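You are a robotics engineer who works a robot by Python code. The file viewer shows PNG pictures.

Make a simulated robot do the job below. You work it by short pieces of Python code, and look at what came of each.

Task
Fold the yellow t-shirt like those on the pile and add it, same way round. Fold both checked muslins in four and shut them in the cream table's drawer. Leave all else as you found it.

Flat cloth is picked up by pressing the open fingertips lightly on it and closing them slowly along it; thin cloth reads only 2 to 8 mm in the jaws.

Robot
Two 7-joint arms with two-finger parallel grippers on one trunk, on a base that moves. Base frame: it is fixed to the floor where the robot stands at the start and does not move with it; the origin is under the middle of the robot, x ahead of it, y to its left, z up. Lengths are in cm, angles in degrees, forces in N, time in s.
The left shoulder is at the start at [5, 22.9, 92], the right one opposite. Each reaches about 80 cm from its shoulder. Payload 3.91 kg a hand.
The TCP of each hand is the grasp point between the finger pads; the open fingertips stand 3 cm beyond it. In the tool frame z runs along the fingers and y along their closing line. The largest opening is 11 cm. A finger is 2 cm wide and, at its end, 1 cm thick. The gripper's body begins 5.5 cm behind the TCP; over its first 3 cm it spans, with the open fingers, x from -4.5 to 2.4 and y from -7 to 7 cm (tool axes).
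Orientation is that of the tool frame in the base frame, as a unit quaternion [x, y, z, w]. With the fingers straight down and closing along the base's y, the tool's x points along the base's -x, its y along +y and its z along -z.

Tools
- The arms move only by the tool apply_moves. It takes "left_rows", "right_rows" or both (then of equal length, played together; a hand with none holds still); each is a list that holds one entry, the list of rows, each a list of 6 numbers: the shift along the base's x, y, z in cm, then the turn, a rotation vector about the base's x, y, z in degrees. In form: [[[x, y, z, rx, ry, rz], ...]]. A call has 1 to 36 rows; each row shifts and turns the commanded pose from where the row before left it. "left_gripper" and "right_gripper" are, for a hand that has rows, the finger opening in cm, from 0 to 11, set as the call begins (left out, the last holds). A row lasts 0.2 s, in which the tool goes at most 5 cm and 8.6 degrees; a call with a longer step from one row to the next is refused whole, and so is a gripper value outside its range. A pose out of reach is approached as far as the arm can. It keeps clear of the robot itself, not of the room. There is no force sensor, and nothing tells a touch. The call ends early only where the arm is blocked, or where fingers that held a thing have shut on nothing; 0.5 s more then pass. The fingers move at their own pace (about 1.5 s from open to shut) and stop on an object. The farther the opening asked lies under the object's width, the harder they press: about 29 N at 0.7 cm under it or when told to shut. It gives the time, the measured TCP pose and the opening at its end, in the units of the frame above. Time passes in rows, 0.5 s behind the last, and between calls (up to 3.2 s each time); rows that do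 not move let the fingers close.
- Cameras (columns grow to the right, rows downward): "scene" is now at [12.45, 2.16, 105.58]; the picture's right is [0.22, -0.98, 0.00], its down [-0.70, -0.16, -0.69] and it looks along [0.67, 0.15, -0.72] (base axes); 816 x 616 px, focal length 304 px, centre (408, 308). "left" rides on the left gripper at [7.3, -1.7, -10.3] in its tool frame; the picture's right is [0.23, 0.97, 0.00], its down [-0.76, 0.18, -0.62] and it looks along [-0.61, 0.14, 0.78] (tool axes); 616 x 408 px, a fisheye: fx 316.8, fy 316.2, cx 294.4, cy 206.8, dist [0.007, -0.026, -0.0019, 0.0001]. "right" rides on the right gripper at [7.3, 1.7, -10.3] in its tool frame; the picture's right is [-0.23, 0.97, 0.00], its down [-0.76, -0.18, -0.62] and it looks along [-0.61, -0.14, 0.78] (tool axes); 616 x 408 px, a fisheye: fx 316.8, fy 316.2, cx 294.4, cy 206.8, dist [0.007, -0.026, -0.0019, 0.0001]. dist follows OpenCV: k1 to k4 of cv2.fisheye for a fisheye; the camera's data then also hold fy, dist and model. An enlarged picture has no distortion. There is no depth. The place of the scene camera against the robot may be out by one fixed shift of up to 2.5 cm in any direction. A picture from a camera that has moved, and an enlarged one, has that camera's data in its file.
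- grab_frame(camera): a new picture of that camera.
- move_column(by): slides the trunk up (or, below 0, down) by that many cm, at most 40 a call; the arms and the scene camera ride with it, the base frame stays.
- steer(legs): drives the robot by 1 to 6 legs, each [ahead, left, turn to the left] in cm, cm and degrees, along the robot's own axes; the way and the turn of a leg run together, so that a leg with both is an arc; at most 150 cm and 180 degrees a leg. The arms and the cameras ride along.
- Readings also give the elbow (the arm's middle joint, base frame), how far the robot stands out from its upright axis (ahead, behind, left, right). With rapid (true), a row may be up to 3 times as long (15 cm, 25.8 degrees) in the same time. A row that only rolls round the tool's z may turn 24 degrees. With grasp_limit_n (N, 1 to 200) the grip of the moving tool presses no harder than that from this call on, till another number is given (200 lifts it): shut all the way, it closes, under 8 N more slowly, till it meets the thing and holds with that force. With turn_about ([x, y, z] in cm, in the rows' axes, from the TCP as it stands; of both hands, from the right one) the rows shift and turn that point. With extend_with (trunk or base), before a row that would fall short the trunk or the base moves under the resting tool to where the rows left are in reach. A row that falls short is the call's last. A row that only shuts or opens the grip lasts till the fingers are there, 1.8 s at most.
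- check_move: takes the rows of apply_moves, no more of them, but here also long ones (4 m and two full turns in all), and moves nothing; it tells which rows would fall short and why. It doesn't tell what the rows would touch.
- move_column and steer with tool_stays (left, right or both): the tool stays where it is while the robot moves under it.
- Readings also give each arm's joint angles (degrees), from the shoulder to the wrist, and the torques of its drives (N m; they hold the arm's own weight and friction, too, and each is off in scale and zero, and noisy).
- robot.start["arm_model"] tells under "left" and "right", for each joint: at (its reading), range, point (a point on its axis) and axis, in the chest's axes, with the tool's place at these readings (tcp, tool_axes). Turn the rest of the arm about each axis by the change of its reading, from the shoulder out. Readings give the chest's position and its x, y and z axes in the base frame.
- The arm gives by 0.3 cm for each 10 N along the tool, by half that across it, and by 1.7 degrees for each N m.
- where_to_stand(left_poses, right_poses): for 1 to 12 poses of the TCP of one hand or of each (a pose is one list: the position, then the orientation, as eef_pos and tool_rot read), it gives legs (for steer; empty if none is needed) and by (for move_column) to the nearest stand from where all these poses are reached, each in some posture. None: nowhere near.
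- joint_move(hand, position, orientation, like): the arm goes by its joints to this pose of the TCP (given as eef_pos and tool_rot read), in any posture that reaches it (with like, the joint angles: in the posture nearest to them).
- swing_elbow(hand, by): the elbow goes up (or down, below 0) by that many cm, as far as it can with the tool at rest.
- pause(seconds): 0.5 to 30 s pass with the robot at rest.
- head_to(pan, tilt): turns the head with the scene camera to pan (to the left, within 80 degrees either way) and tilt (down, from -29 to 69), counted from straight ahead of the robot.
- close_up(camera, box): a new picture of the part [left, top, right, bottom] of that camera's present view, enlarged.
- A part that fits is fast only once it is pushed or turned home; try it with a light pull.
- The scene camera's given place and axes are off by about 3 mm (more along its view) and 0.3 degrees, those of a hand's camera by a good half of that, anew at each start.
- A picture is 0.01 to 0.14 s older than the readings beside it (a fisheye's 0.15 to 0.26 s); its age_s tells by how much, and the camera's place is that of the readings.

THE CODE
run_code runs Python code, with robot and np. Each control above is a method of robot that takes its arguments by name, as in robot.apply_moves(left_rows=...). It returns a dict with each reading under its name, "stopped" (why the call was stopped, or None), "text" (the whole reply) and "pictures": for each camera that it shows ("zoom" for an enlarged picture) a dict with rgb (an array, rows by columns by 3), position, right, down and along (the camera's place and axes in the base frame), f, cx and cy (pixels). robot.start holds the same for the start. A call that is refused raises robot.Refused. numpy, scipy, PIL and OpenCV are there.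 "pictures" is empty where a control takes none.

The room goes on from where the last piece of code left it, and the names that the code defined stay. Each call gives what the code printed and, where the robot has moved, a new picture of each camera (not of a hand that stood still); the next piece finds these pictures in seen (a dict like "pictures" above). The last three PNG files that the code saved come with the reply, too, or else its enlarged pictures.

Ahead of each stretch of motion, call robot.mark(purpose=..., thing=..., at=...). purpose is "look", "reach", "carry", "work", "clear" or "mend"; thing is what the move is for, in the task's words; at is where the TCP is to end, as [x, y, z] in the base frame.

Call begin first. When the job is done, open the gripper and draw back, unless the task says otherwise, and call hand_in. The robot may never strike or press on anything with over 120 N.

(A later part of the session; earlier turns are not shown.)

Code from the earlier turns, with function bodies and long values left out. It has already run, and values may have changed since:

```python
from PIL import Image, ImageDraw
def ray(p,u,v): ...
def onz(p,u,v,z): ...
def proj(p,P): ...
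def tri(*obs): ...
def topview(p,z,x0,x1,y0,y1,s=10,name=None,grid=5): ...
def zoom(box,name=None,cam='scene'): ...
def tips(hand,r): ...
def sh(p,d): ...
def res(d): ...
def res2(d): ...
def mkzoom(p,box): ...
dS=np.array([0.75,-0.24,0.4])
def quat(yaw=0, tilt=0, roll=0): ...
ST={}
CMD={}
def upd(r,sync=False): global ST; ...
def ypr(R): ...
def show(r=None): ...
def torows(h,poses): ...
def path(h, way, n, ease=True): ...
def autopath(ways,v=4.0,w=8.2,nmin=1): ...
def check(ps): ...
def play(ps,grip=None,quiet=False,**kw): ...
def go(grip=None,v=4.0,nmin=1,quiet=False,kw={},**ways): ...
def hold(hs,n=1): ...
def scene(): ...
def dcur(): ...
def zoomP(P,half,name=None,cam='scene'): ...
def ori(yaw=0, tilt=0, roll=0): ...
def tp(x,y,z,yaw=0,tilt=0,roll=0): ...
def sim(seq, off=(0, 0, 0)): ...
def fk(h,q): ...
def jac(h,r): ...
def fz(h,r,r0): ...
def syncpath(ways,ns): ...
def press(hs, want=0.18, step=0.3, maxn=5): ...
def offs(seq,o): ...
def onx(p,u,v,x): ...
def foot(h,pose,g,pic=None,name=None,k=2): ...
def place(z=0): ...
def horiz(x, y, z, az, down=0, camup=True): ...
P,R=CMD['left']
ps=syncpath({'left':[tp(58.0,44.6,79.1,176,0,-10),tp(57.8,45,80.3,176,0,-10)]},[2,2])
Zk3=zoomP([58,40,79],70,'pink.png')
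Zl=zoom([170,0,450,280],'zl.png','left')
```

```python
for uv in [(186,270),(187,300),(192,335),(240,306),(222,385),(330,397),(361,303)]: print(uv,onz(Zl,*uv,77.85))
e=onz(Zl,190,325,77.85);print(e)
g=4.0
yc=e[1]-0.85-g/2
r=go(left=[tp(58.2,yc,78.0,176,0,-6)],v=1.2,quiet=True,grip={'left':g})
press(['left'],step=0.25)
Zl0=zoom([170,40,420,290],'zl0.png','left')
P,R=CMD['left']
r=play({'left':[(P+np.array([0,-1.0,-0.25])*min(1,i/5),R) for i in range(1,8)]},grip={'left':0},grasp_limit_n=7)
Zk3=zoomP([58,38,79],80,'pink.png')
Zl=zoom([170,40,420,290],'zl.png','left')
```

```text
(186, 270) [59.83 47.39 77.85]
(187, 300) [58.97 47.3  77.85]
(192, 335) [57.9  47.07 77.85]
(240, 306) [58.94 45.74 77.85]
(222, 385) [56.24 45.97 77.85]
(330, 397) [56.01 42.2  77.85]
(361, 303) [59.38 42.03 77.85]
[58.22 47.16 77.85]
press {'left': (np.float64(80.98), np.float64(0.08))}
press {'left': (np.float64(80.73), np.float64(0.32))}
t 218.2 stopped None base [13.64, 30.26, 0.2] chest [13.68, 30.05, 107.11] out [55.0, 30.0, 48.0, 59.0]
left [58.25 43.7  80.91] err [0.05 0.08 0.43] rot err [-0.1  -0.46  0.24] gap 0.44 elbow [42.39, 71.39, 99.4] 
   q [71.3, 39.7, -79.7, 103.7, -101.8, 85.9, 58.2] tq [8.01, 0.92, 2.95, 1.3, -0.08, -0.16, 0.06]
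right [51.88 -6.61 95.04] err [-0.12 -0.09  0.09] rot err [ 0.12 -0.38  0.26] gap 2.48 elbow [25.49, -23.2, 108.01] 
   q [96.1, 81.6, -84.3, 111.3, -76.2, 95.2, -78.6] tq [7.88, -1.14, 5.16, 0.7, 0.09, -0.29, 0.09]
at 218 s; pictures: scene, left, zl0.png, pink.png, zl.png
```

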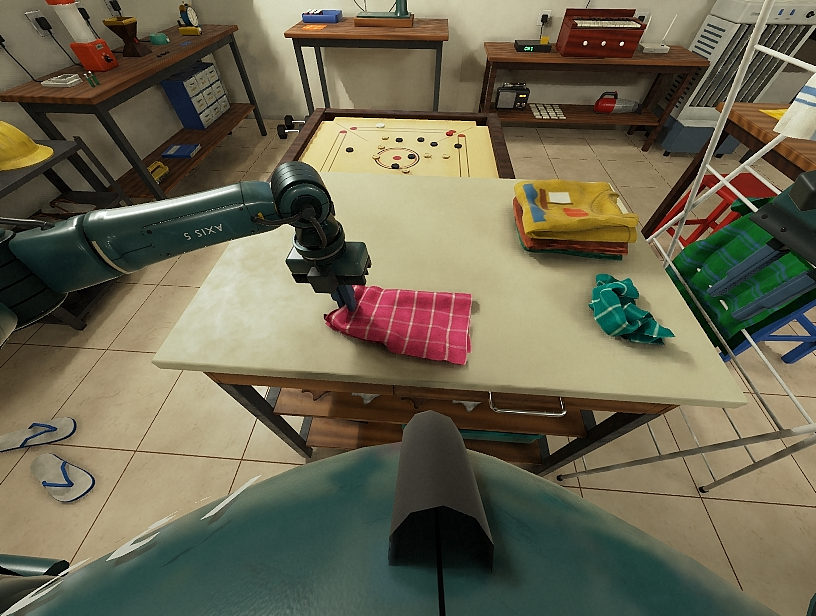

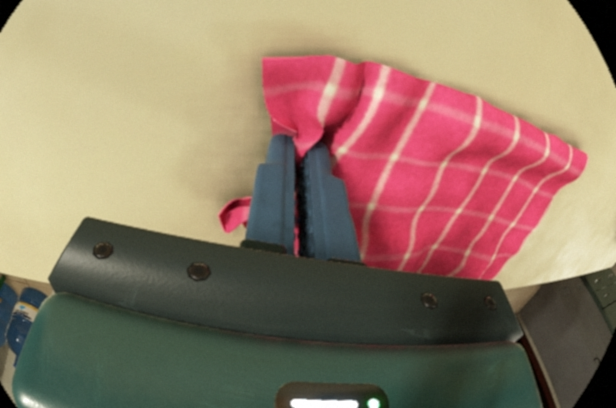

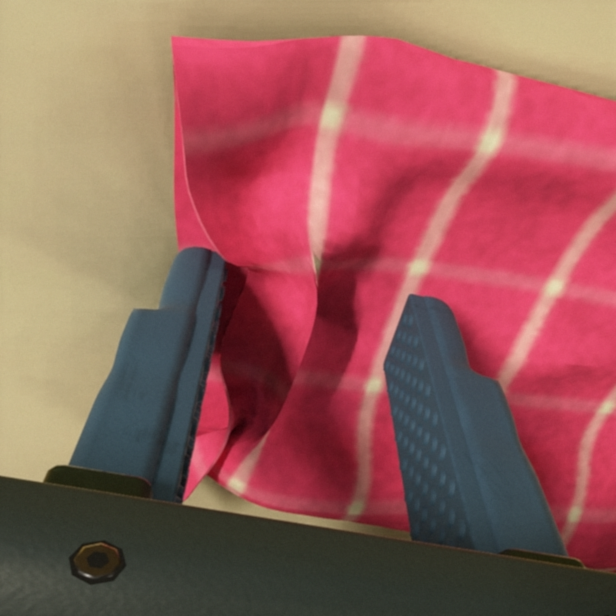

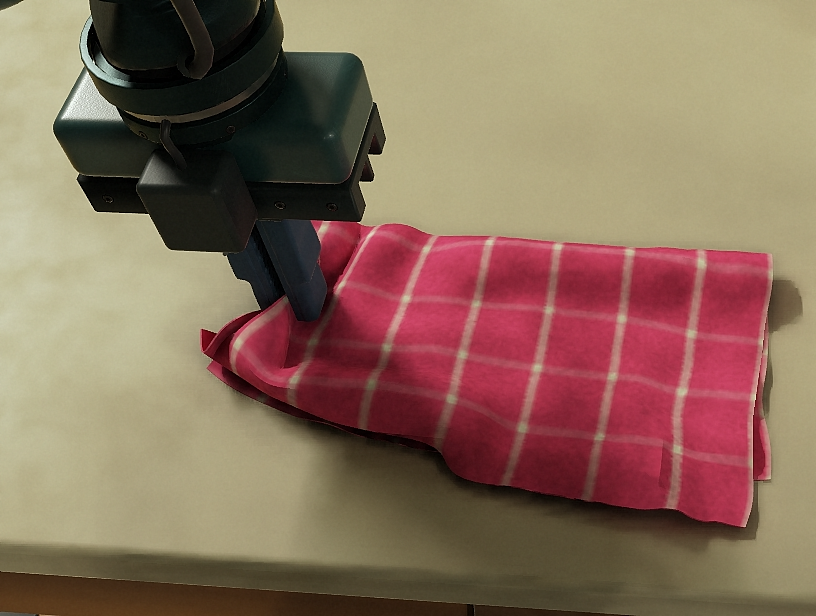

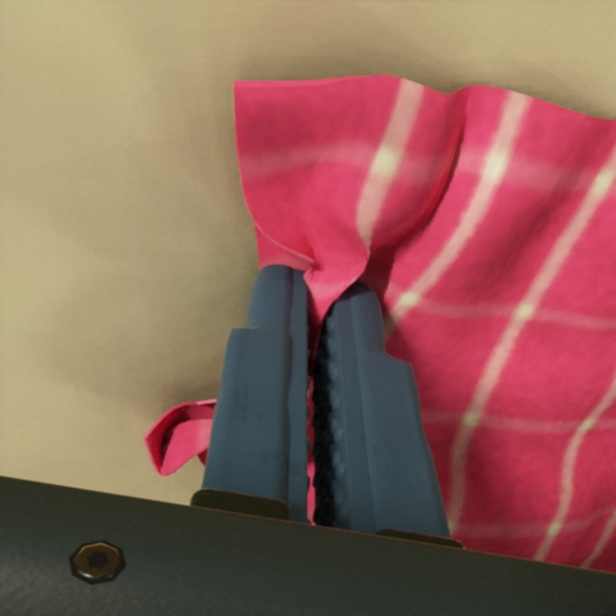

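```python
robot.mark(purpose="work", thing="pink checked muslin", at=[57,26.8,82.5])
ps=syncpath({'left':[tp(58.1,41.8,82.3,176,0,0),tp(57.7,36,84.8,175,0,12),tp(57.3,31,83.3,174,0,25),tp(57.0,28.5,79.9,173,0,35)]},[3,3,3,3])
c=check(ps);print(c)
if 'every row' in c:
    r=play(ps,grasp_limit_n=10)
    Zk3=zoomP([57,30,79],70,'pink.png')
    Zl=zoom([150,0,450,300],'zl.png','left')
    topview(Zk3,78.4,44,70,16,42,s=25,name='top.png',grid=2);
```

```text
every row is in reach
t 221.1 stopped None base [13.64, 30.26, 0.2] chest [13.74, 30.03, 107.21] out [54.0, 30.0, 30.0, 59.0]
left [56.91 26.84 82.23] err [-0.09  0.06 -0.13] rot err [0.1  0.13 0.19] gap 0.24 elbow [48.09, 43.08, 106.99] 
   q [91.0, -15.4, -111.4, 62.7, -86.9, 105.5, 69.2] tq [14.43, 1.08, 4.87, -0.77, -0.28, 0.49, 0.1]
right [51.93 -6.6  94.98] err [-0.07 -0.08  0.03] rot err [ 0.09 -0.22  0.27] gap 2.48 elbow [25.39, -23.21, 108.41] 
   q [100.2, 81.6, -88.9, 111.3, -75.9, 94.4, -78.8] tq [7.17, -1.14, 4.51, 1.27, 0.07, -0.38, 0.05]
at 222 s; pictures: scene, left, pink.png, zl.png, top.png
```

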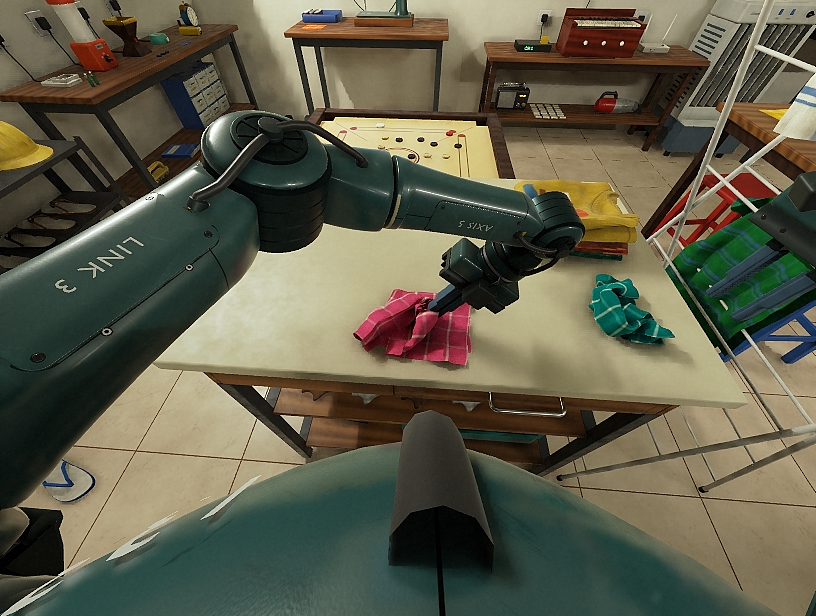

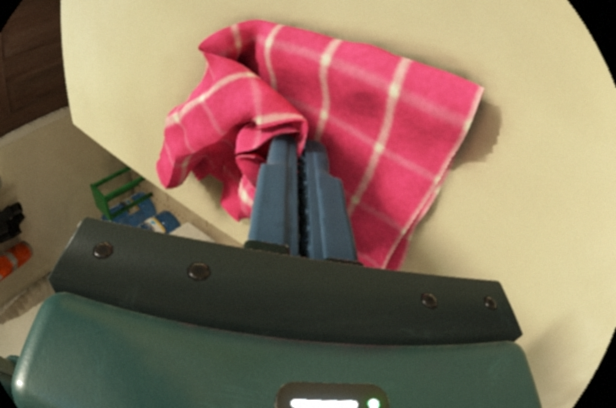

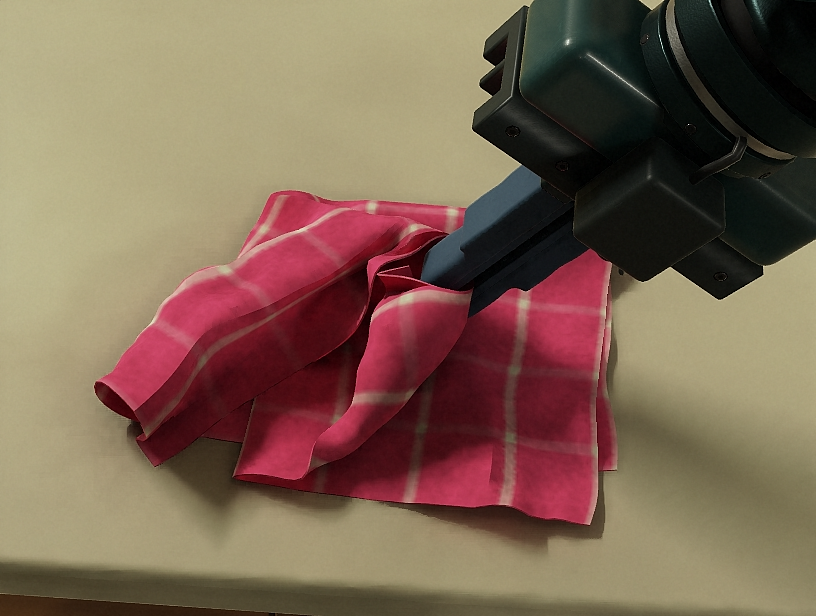

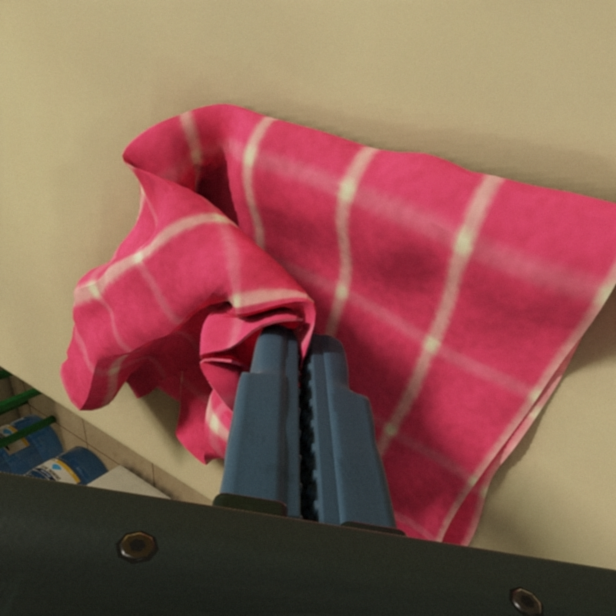

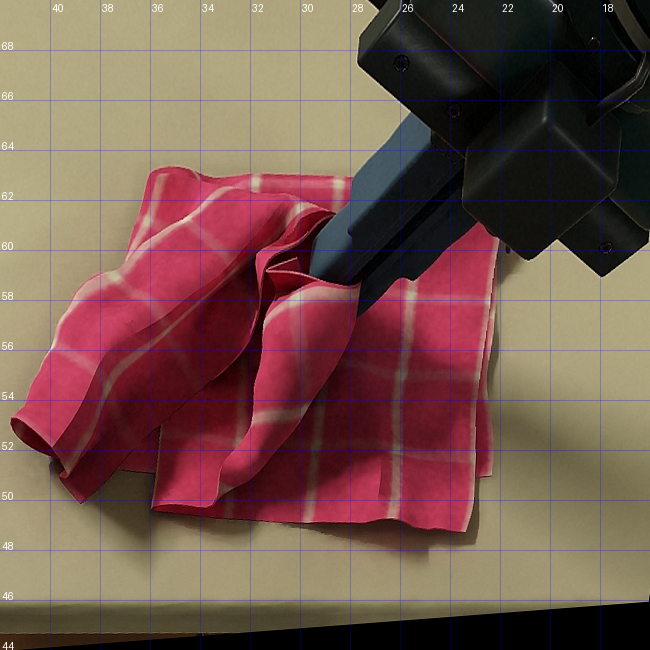

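```python
robot.mark(purpose="mend", thing="pink checked muslin", at=[57,47,85])
ps=syncpath({'left':[tp(57.3,31,84,174,0,22),tp(57.5,37,86.5,175,0,5),tp(57.6,43.5,84,176,0,-12),tp(57.8,46.3,79.6,176,0,-25)],'right':[tp(51.5,-3,92,-66,0,8),tp(51,3,91,-60,0,6),tp(50.5,10,89,-54,0,4),tp(50,17,87,-48,0,2)]},[2,3,3,3])
c=check(ps);print(c)
r=play(ps,quiet=True)
ps=syncpath({'left':[tp(57.8,46.4,79.8,176,0,-25),tp(57.5,48.5,81,174,0,-22),tp(56,50,86,150,0,-8)],'right':[tp(49.9,20,85,-46,0,1),tp(49.9,22,83.5,-45,0,0),tp(50,24.4,81.5,-45,0,0)]},[2,2,4])
r=play(ps,grip={'left':3.0,'right':3.0},grasp_limit_n=30)
Zk3=zoomP([56,36,79],90,'pink.png')
topview(Zk3,78.2,42,72,14,54,s=20,name='top.png',grid=2);
```

```text
every row is in reach
t 226.7 stopped None base [13.64, 30.26, 0.2] chest [13.74, 30.05, 107.49] out [52.0, 30.0, 53.0, 42.0]
left [55.95 50.54 88.92] err [-0.05  0.12 -0.05] rot err [-0.06  0.03  0.03] gap 3.03 elbow [37.92, 77.29, 108.09] 
   q [92.1, 54.9, -92.1, 112.3, -84.6, 82.4, 26.8] tq [11.27, 0.07, 6.68, -0.17, 0.08, -0.14, 0.1]
right [49.94 24.38 84.56] err [-0.06 -0.02  0.06] rot err [0.03 0.36 0.44] gap 2.99 elbow [47.3, -5.4, 106.89] 
   q [89.4, 27.8, -96.9, 115.8, -93.3, 83.7, -47.0] tq [11.88, 0.53, 4.53, 2.1, -0.08, -0.28, 0.13]
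at 227 s; pictures: scene, right, left, pink.png, top.png
```

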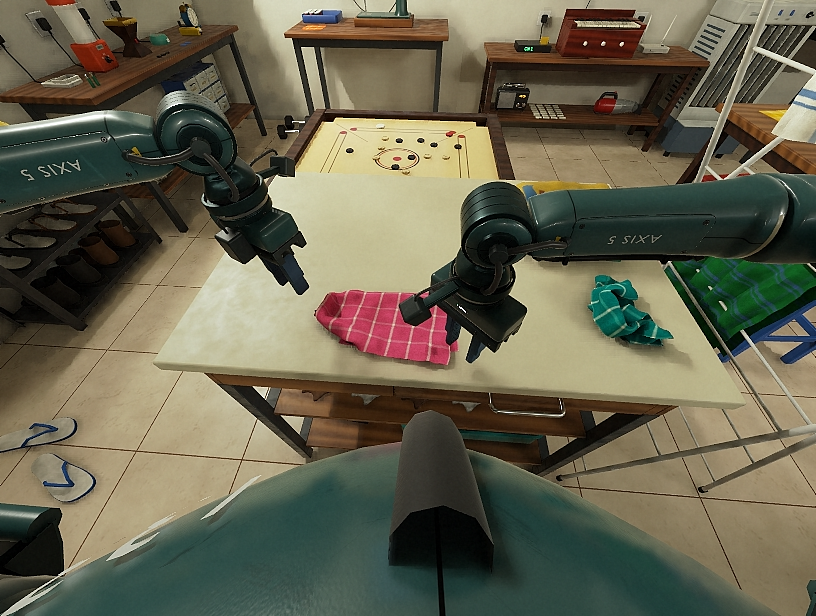

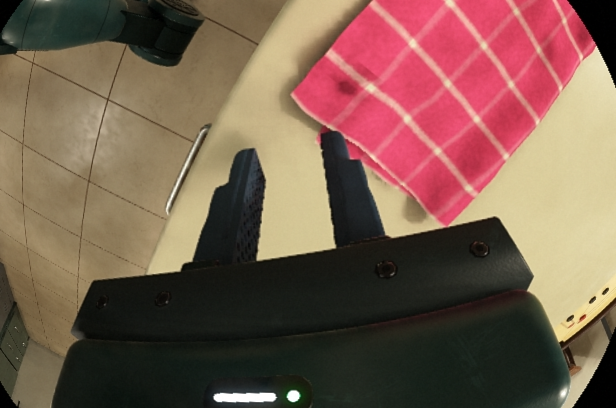

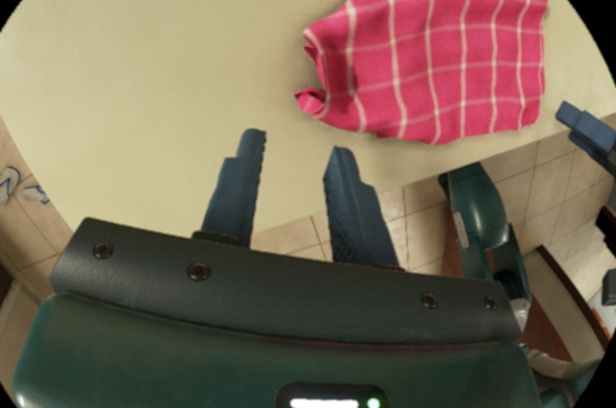

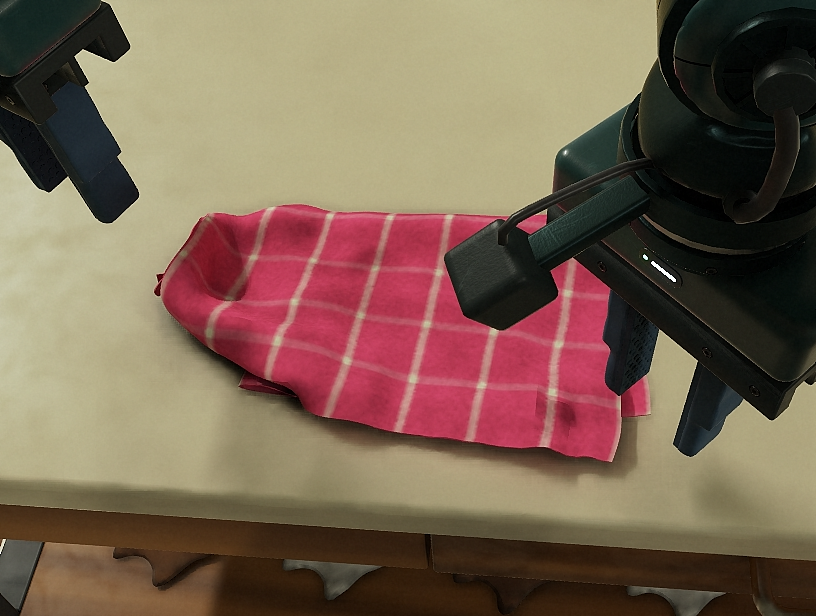

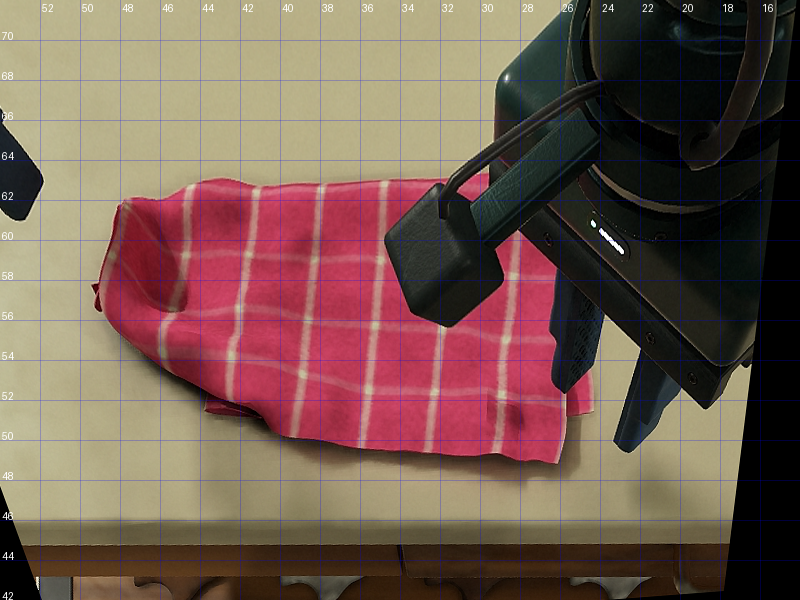

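```python
Zl=zoom([260,10,390,140],'zl.png','left')
Zk4=zoomP([56,46,79],34,'pink.png')
Zr=zoom([240,40,400,200],'zr.png','right')
```

```text
at 227 s; pictures: zl.png, pink.png, zr.png
```

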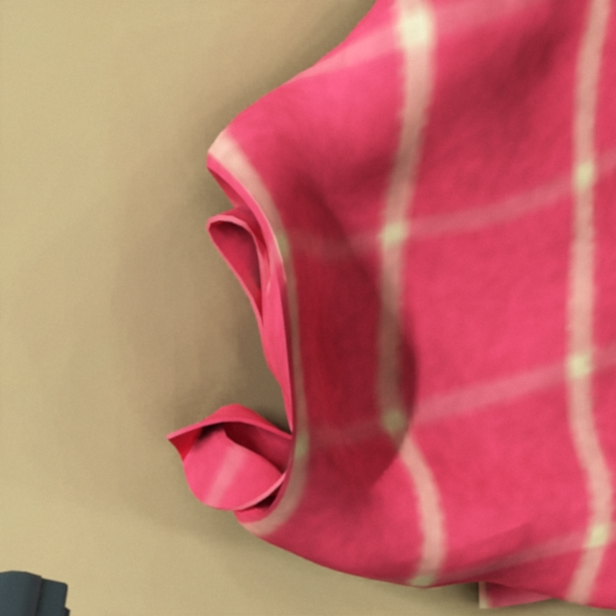

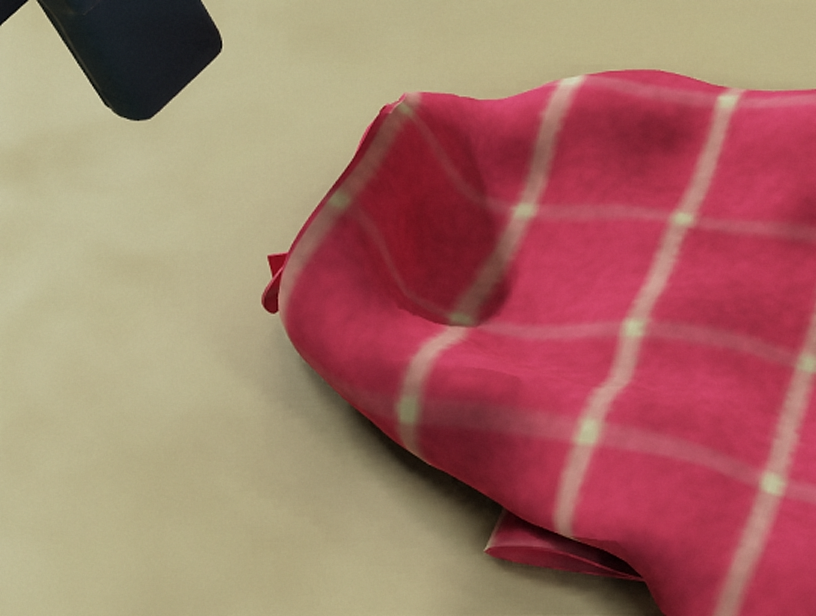

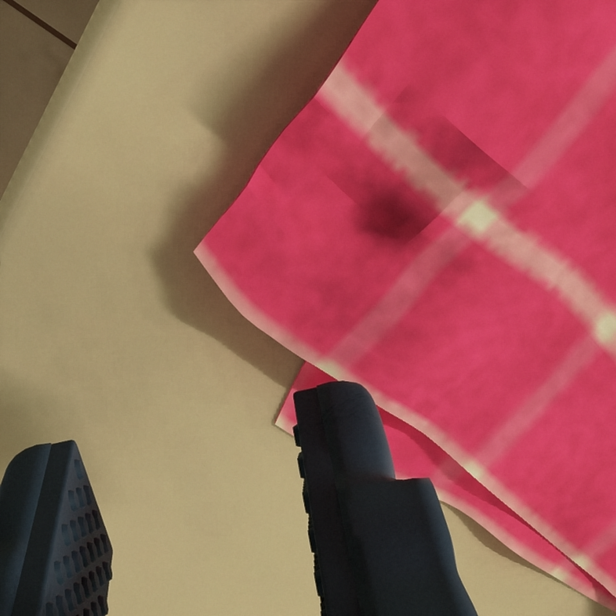

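```python
Dp,e=tri((Zr,195,251),(Zk3,612,461));Ep,e2=tri((Zr,276,424),(Zk3,650,415));print(Dp,e,Ep,e2)
dg=np.array([1,1])/np.sqrt(2)
gD=np.array([Dp[0]-0.2,Dp[1]-0.35])+2.45*dg
robot.mark(purpose="reach", thing="pink checked muslin", at=[float(gD[0]),float(gD[1]),81])
ps=syncpath({'left':[tp(54,42,86,144,0,-5),tp(gD[0]+0.3,gD[1]+2,83,136,0,0),tp(*gD,80.3,135,0,0)],'right':[tp(50,12,86,-90,0,4),tp(51,4,88,-135,0,4),tp(51.5,3,88,-160,0,4)]},[6,6,3])
c=check(ps);print(c)
if 'every row' in c:
    r=play(ps,grip={'left':3.0})
    foot('left',tp(*gD,77.8,135,0,0),3.0,name='f.png')
```

```text
[48.64 26.09 78.64] [0.05, 0.05] [51.42 24.25 78.26] [0.1, 0.1]
every row is in reach
t 230.3 stopped None base [13.64, 30.26, 0.2] chest [13.75, 30.06, 106.98] out [47.0, 30.0, 32.0, 58.0]
left [50.13 27.58 83.2 ] err [-0.04  0.1  -0.1 ] rot err [-0.04 -0.11  0.23] gap 3.03 elbow [49.4, 57.29, 106.39] 
   q [89.5, 11.4, -98.2, 104.0, -92.7, 82.1, 47.8] tq [12.74, 0.1, 6.34, 0.72, -0.16, -0.13, 0.11]
right [51.42  2.68 91.05] err [-0.08 -0.11  0.06] rot err [ 0.13 -0.32  0.16] gap 2.99 elbow [31.4, -21.19, 108.9] 
   q [99.5, 69.9, -94.8, 121.9, -82.7, 88.3, 32.1] tq [8.53, -0.58, 4.44, 0.86, -0.15, -0.41, 0.14]
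at 230 s; pictures: scene, right, left, f.png
```

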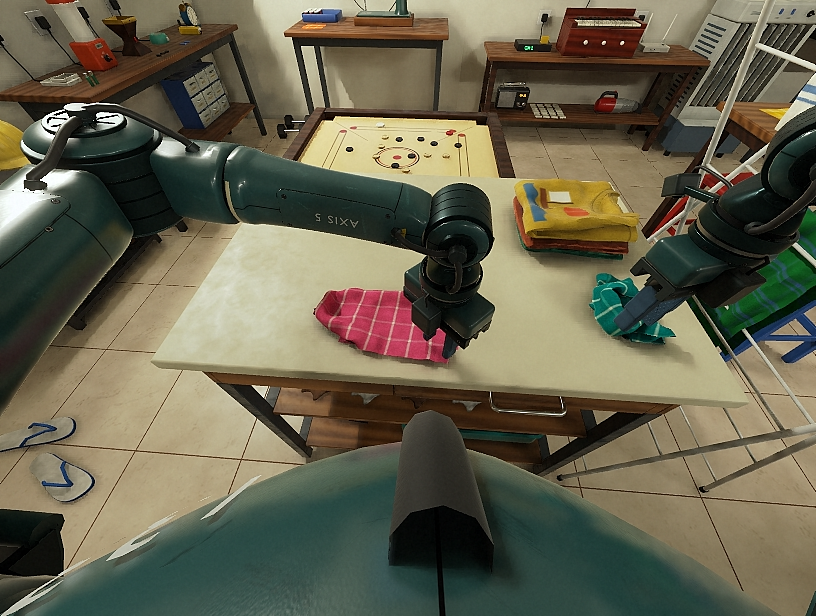

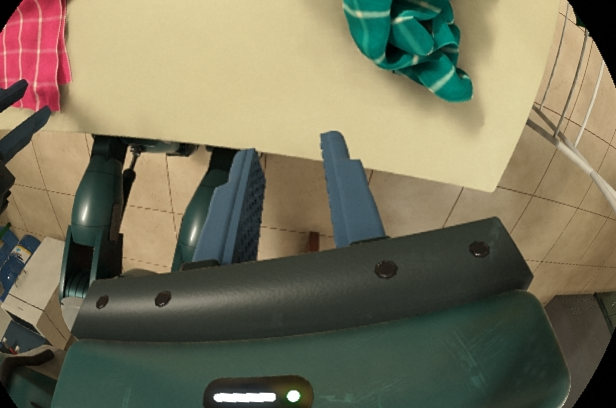

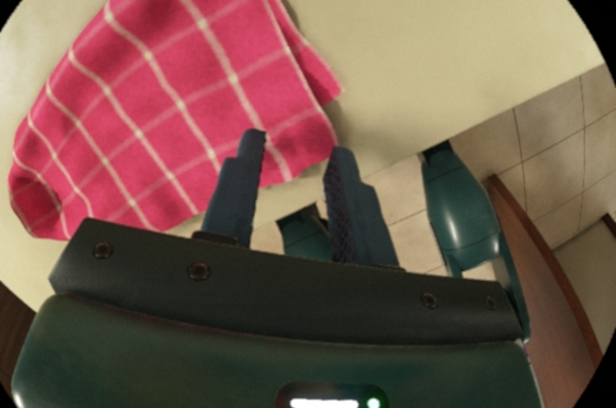

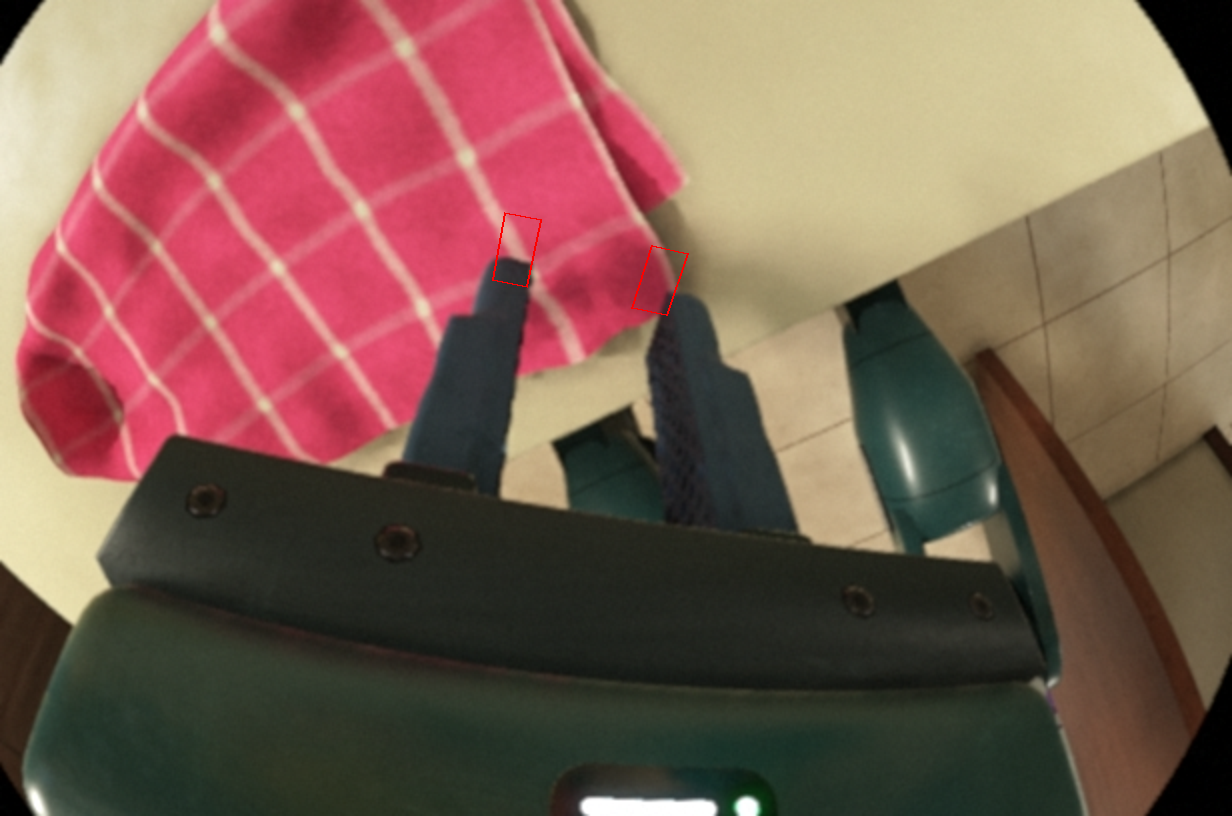

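```python
def pinch(hs,inward=None,dz=0.12,n=6):
    ps={}
    for h in hs:
        P,R=CMD[h];d=np.array(list(inward[h])+[-dz]) if inward else np.array([0,0,-dz])
        ps[h]=[(P+d*min(1,i/4),R) for i in range(1,n+1)]
    return play(ps,grip={h:0 for h in hs},grasp_limit_n=7)
r=go(left=[tp(gD[0]-0.05,gD[1]+0.15,77.85,135,2.5,2.5)],v=1.3,quiet=True)
press(['left'],step=0.25)
robot.mark(purpose="work", thing="pink checked muslin", at=[54,42,93])
r=pinch(['left'],{'left':0.5*dg})
Zl=zoom([170,40,420,290],'zl.png','left')
if ST['left_finger_gap']>0.09:
    r=go(left=[tp(51.5,29.5,82,135,0,0),tp(54,40,89,115,0,-25)],v=3,kw=dict(grasp_limit_n=20))
    Zk3=zoomP([56,33,81],90,'pink.png')
```

```text
press {'left': (np.float64(80.84), np.float64(0.15))}
t 233.0 stopped None base [13.64, 30.26, 0.2] chest [13.71, 30.07, 106.99] out [47.0, 30.0, 32.0, 58.0]
left [50.31 27.84 80.89] err [-0.04 -0.01  0.17] rot err [-0.17  0.04 -0.02] gap 0.0 elbow [49.51, 56.5, 105.72] 
   q [88.3, 9.9, -101.4, 103.3, -96.7, 81.6, 49.0] tq [11.71, 0.26, 4.25, -0.53, -0.35, 0.01, 0.06]
right [51.41  2.7  91.09] err [-0.09 -0.09  0.1 ] rot err [ 0.15 -0.44  0.27] gap 2.99 elbow [31.4, -21.19, 108.9] 
   q [99.5, 69.8, -94.8, 121.9, -82.7, 88.3, 32.0] tq [8.94, -1.05, 4.69, 0.57, -0.12, -0.25, 0.19]
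at 233 s; pictures: scene, left, zl.png
```

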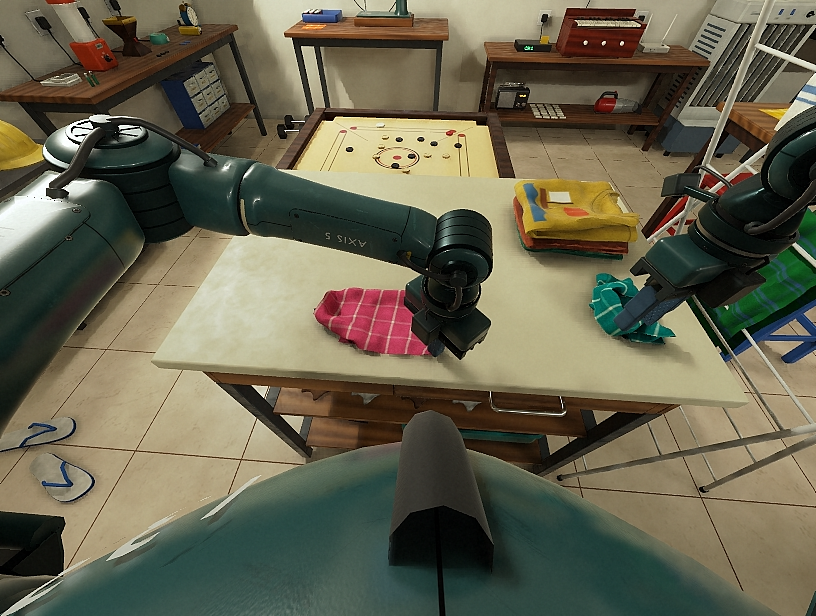

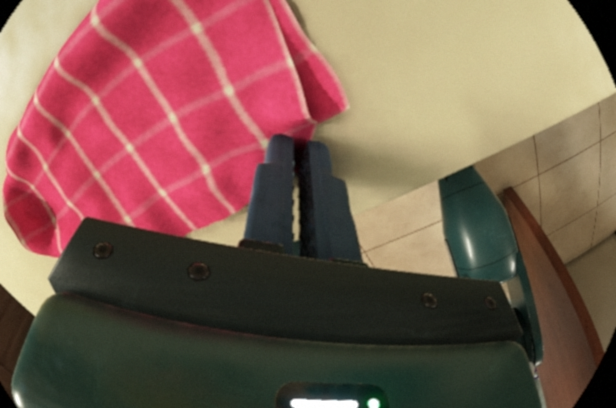

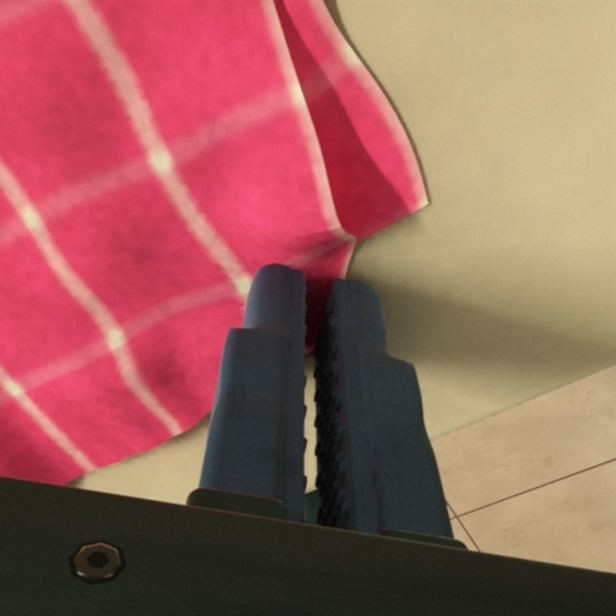

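```python
robot.mark(purpose="mend", thing="pink checked muslin", at=[50.6,29.5,81])
P,R=CMD['left']
r=play({'left':[(P+[0,0,1.2],R)]},quiet=True)
r=go(left=[tp(50.6,29.6,80.3,180,0,0)],grip={'left':4.0},kw=dict(grasp_limit_n=30),quiet=True)
foot('left',tp(50.6,29.6,77.8,180,0,0),4.0,name='f.png')
Zk3=zoomP([54,30,79],60,'pink.png')
```

```text
at 235 s; pictures: scene, left, f.png, pink.png
```

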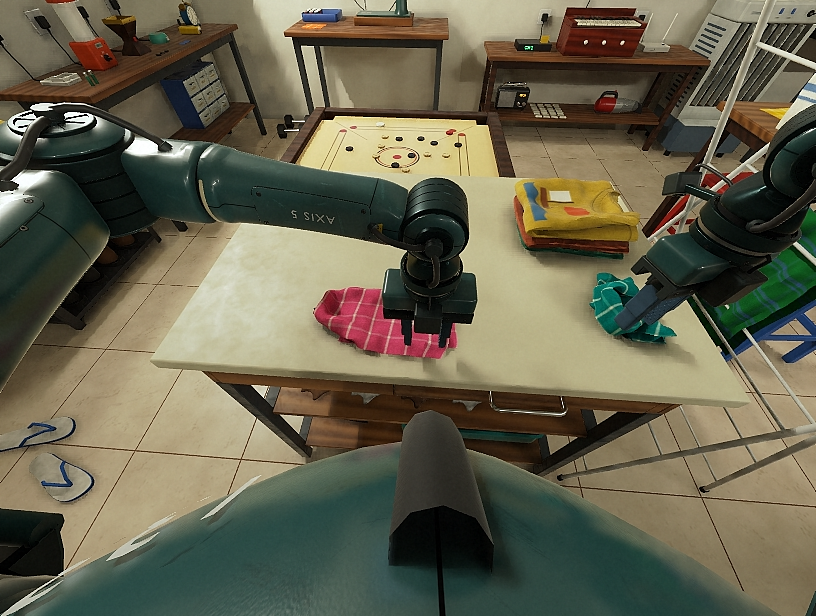

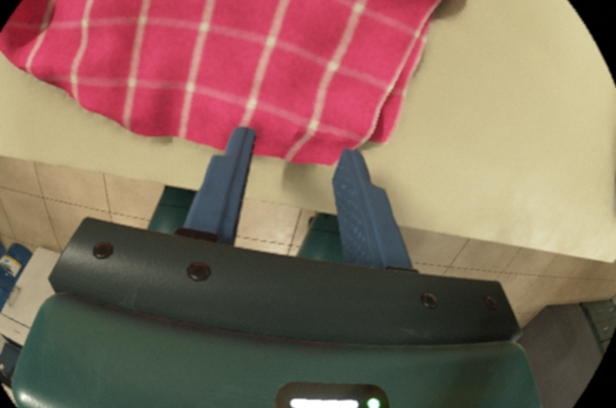

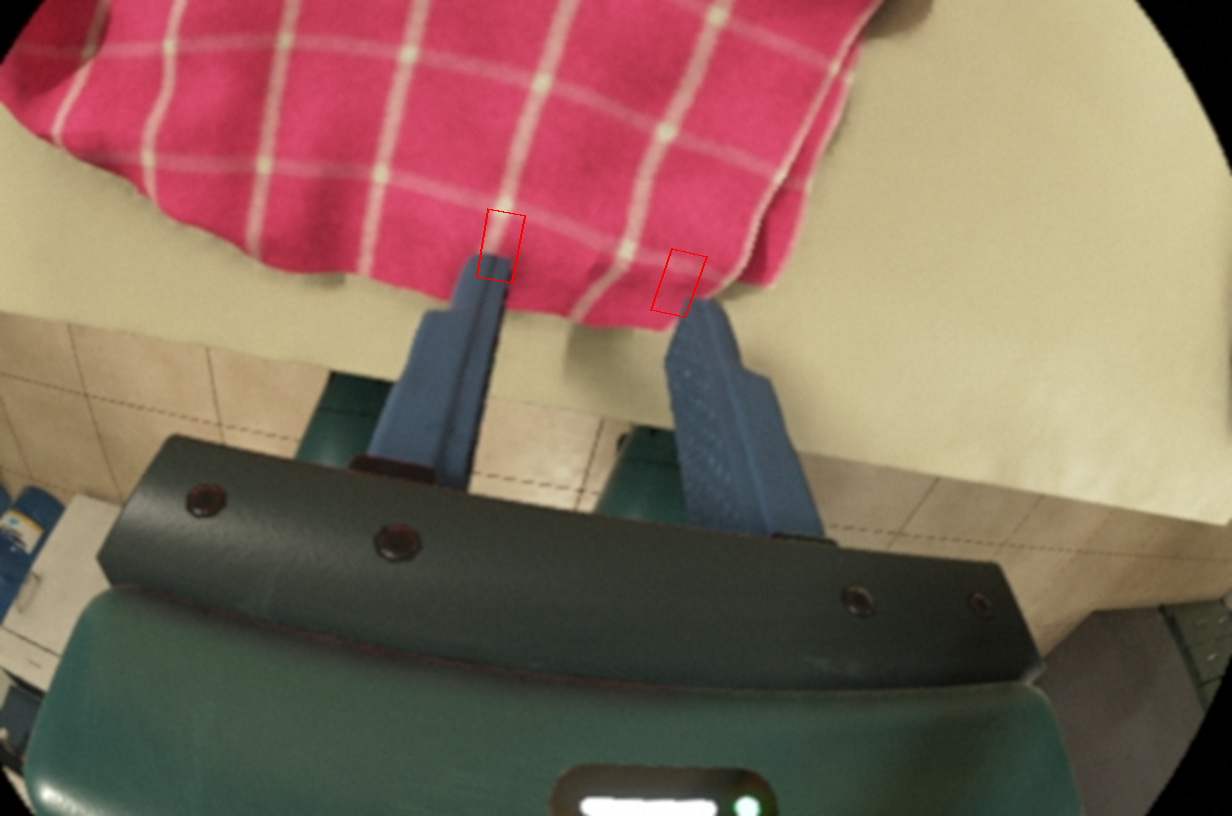

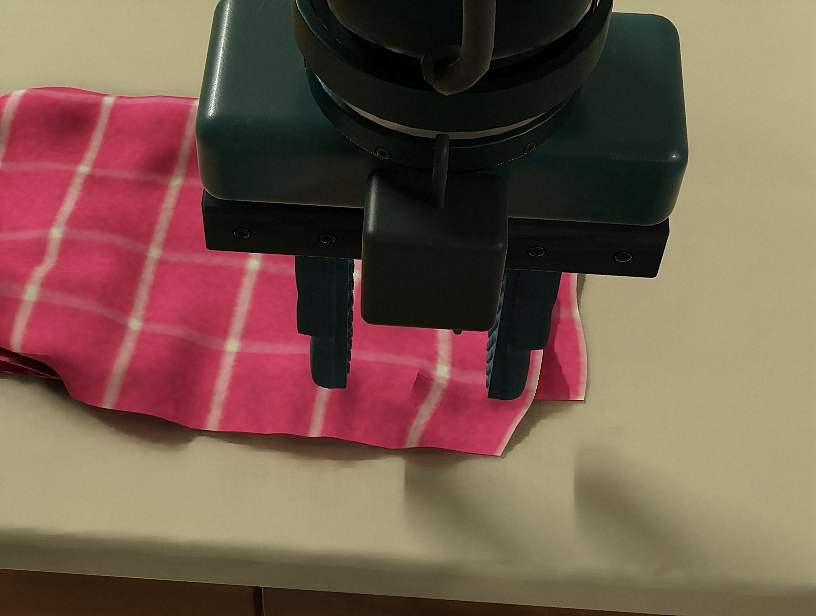

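```python
r=go(left=[tp(50.2,29.4,77.8,180,0,0)],v=1.3,quiet=True)
press(['left'],step=0.25)
r=pinch(['left'],dz=0.08)
Zl=zoom([170,40,420,290],'zl.png','left')
Zk3=zoomP([54,30,79],60,'pink.png')
```

```text
press {'left': (np.float64(80.8), np.float64(0.1))}
press {'left': (np.float64(80.55), np.float64(0.34))}
t 240.5 stopped None base [13.64, 30.26, 0.2] chest [13.68, 30.07, 106.83] out [47.0, 30.0, 34.0, 58.0]
left [50.25 29.39 80.9 ] err [ 0.05 -0.01  0.43] rot err [-0.34  0.   -0.11] gap 1.22 elbow [48.99, 59.11, 104.99] 
   q [87.1, 14.8, -99.9, 105.7, -95.6, 80.2, 91.3] tq [9.11, 0.12, 2.55, 0.11, -0.13, -0.03, 0.07]
right [51.39  2.69 91.09] err [-0.11 -0.1   0.1 ] rot err [ 0.13 -0.33  0.27] gap 2.99 elbow [31.41, -21.19, 108.79] 
   q [99.7, 69.8, -94.7, 121.8, -82.5, 88.5, 32.0] tq [8.44, -1.26, 4.77, 1.26, -0.15, -0.28, 0.06]
at 241 s; pictures: scene, left, zl.png, pink.png
```

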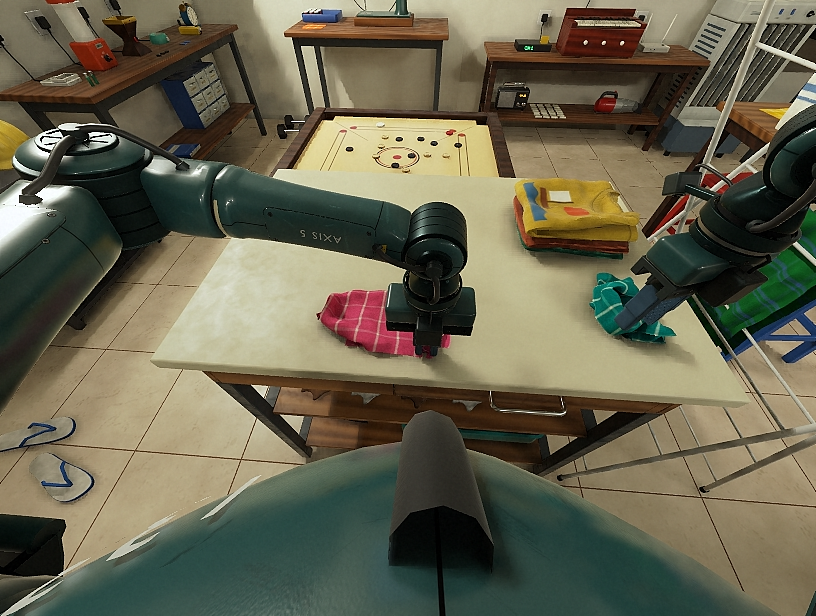

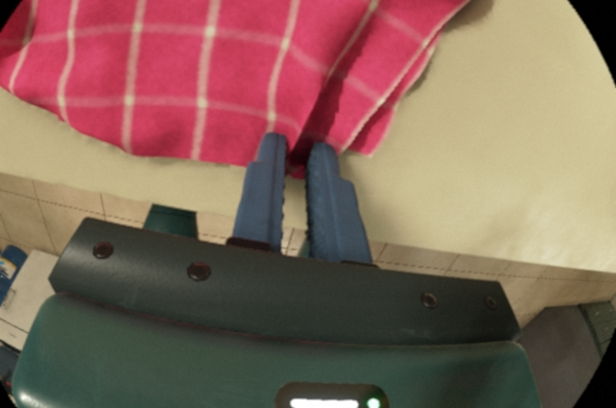

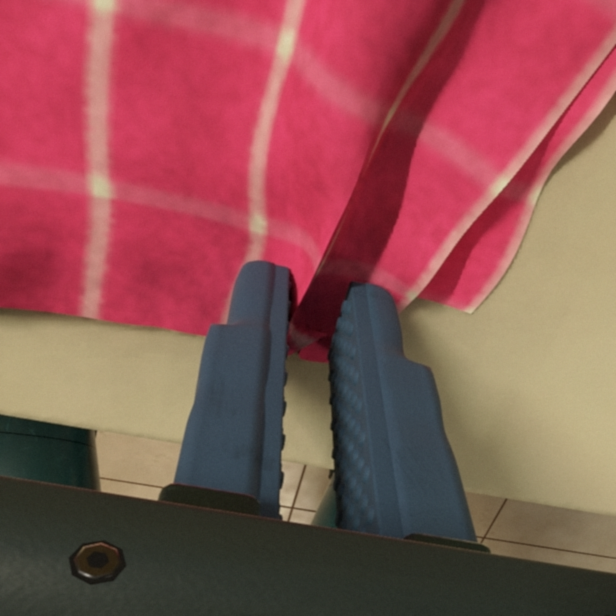

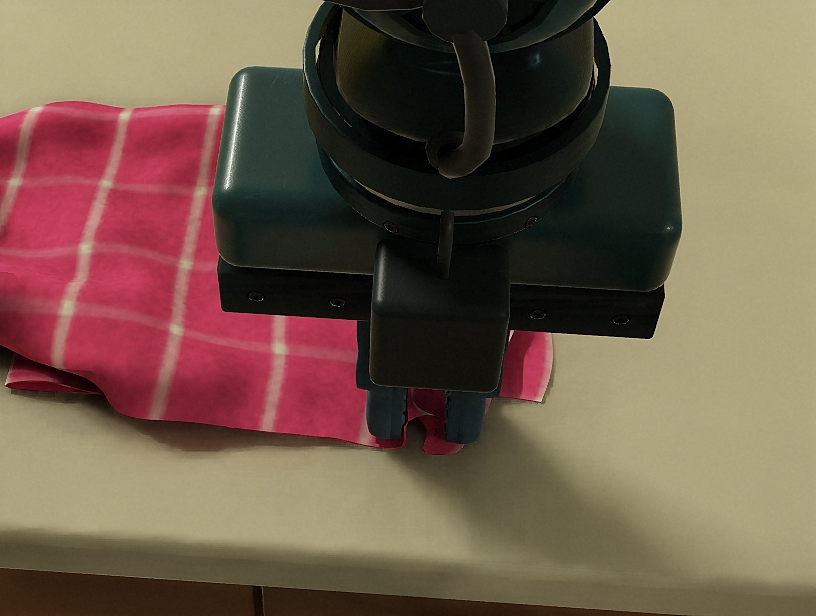

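```python
print(dS)
show()
```

```text
[ 0.75 -0.24  0.4 ]
t 240.5 stopped None base [13.64, 30.26, 0.2] chest [13.68, 30.07, 106.83] out [47.0, 30.0, 34.0, 58.0]
left [50.25 29.39 80.9 ] err [ 0.05 -0.01  0.43] rot err [-0.34  0.   -0.11] gap 1.22 elbow [48.99, 59.11, 104.99] 
   q [87.1, 14.8, -99.9, 105.7, -95.6, 80.2, 91.3] tq [9.11, 0.12, 2.55, 0.11, -0.13, -0.03, 0.07]
right [51.39  2.69 91.09] err [-0.11 -0.1   0.1 ] rot err [ 0.13 -0.33  0.27] gap 2.99 elbow [31.41, -21.19, 108.79] 
   q [99.7, 69.8, -94.7, 121.8, -82.5, 88.5, 32.0] tq [8.44, -1.26, 4.77, 1.26, -0.15, -0.28, 0.06]
at 241 s; pictures: none, as the robot has not moved
```

```python
p=scene();Image.fromarray(p['rgb']).save('s.png')
Image.fromarray(robot.grab_frame(camera='left')['pictures']['left']['rgb']).save('l.png')
z=zoomP((54,34,78),110,'z.png')
```

```text
at 241 s; pictures: s.png, l.png, z.png
```

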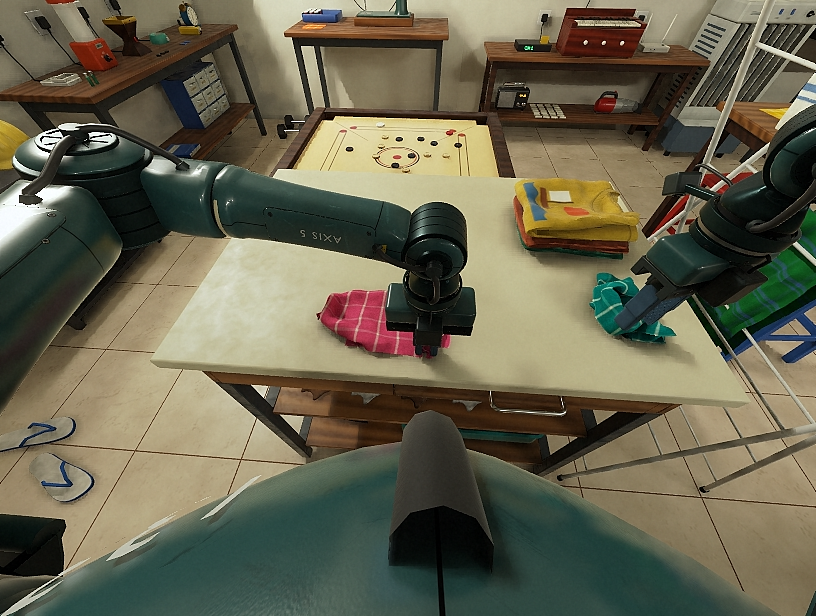

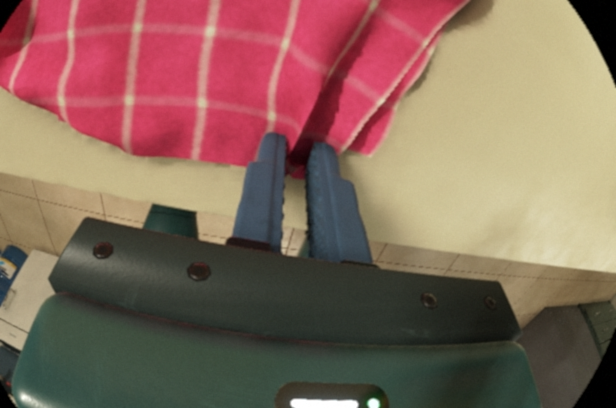

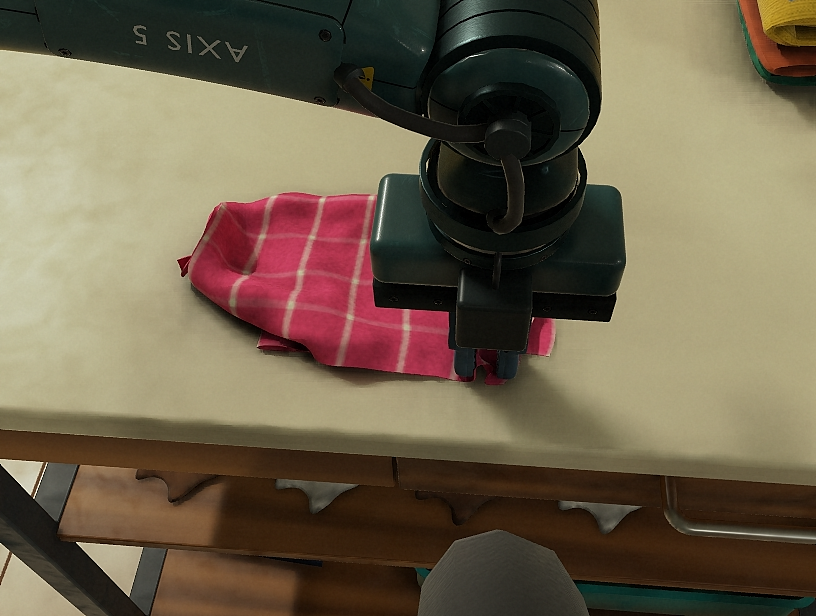

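```python
for h in CMD: print(h,CMD[h][0],CMD[h][1].as_matrix().round(2))
print(ST['left_tool_rot'], robot.grab_frame(camera='left')['pictures']['left']['position'])
pl=robot.grab_frame(camera='left')['pictures']['left'];print({k:v for k,v in pl.items() if k!='rgb'})
z=zoom([200,60,440,220],'z.png','left')
```

```text
left [50.2  29.4  80.47] [[ 1. -0. -0.]
 [-0. -1. -0.]
 [ 0.  0. -1.]]
right [51.5   2.79 90.99] [[ 0.94  0.34  0.  ]
 [ 0.34 -0.94  0.07]
 [ 0.02 -0.07 -1.  ]]
[1.0, -0.001, 0.0, 0.003] [57.44 31.11 91.16]
{'position': array([57.44, 31.11, 91.16]), 'right': array([ 0.23, -0.97,  0.01]), 'down': array([-0.76, -0.17,  0.62]), 'along': array([-0.61, -0.15, -0.78]), 'f': 316.8, 'cx': 294.4, 'cy': 206.8, 'fy': 316.2, 'dist': array([ 0.01, -0.03, -0.  ,  0.  ]), 'model': 'fisheye', 'age_s': 0.225}
at 241 s; pictures: z.png
```

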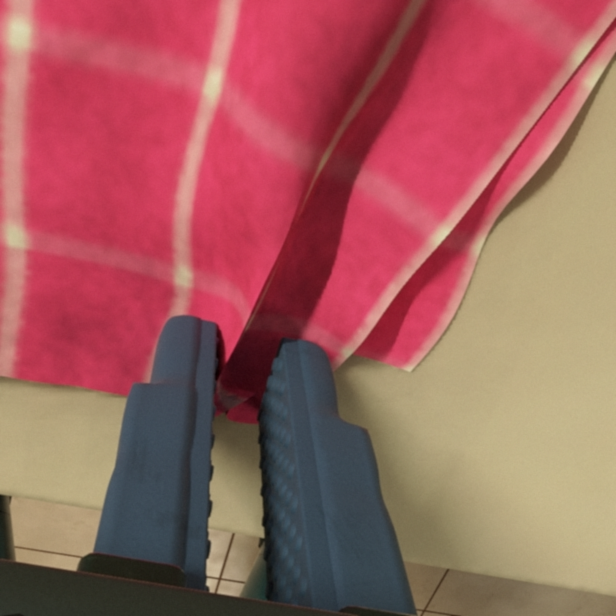

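```python
robot.mark(purpose='reach',thing='pink checked muslin',at=[50.2,29.4,80.7])
P,R=CMD['left']
r=play({'left':[(P+[0,0,0.1],R),(P+[0,0,0.2],R),(P+[0,0,0.22],R),(P+[0,0,0.22],R)]},grip={'left':0},grasp_limit_n=25)
z=zoom([200,60,440,220],'z.png','left')
```

```text
t 241.4 stopped None base [13.64, 30.26, 0.2] chest [13.7, 30.07, 106.82] out [47.0, 30.0, 34.0, 58.0]
left [50.24 29.39 80.91] err [ 0.04 -0.01  0.22] rot err [-0.23  0.   -0.11] gap 1.02 elbow [48.99, 59.11, 104.99] 
   q [87.2, 14.7, -99.9, 105.7, -95.5, 80.4, 91.3] tq [9.98, 0.49, 3.8, 0.28, 0.01, 0.12, 0.08]
right [51.41  2.69 91.09] err [-0.09 -0.1   0.1 ] rot err [ 0.13 -0.33  0.27] gap 2.99 elbow [31.41, -21.19, 108.79] 
   q [99.7, 69.8, -94.6, 121.8, -82.5, 88.5, 32.0] tq [9.37, -1.05, 4.42, 0.82, -0.07, -0.24, 0.14]
at 241 s; pictures: scene, z.png
```

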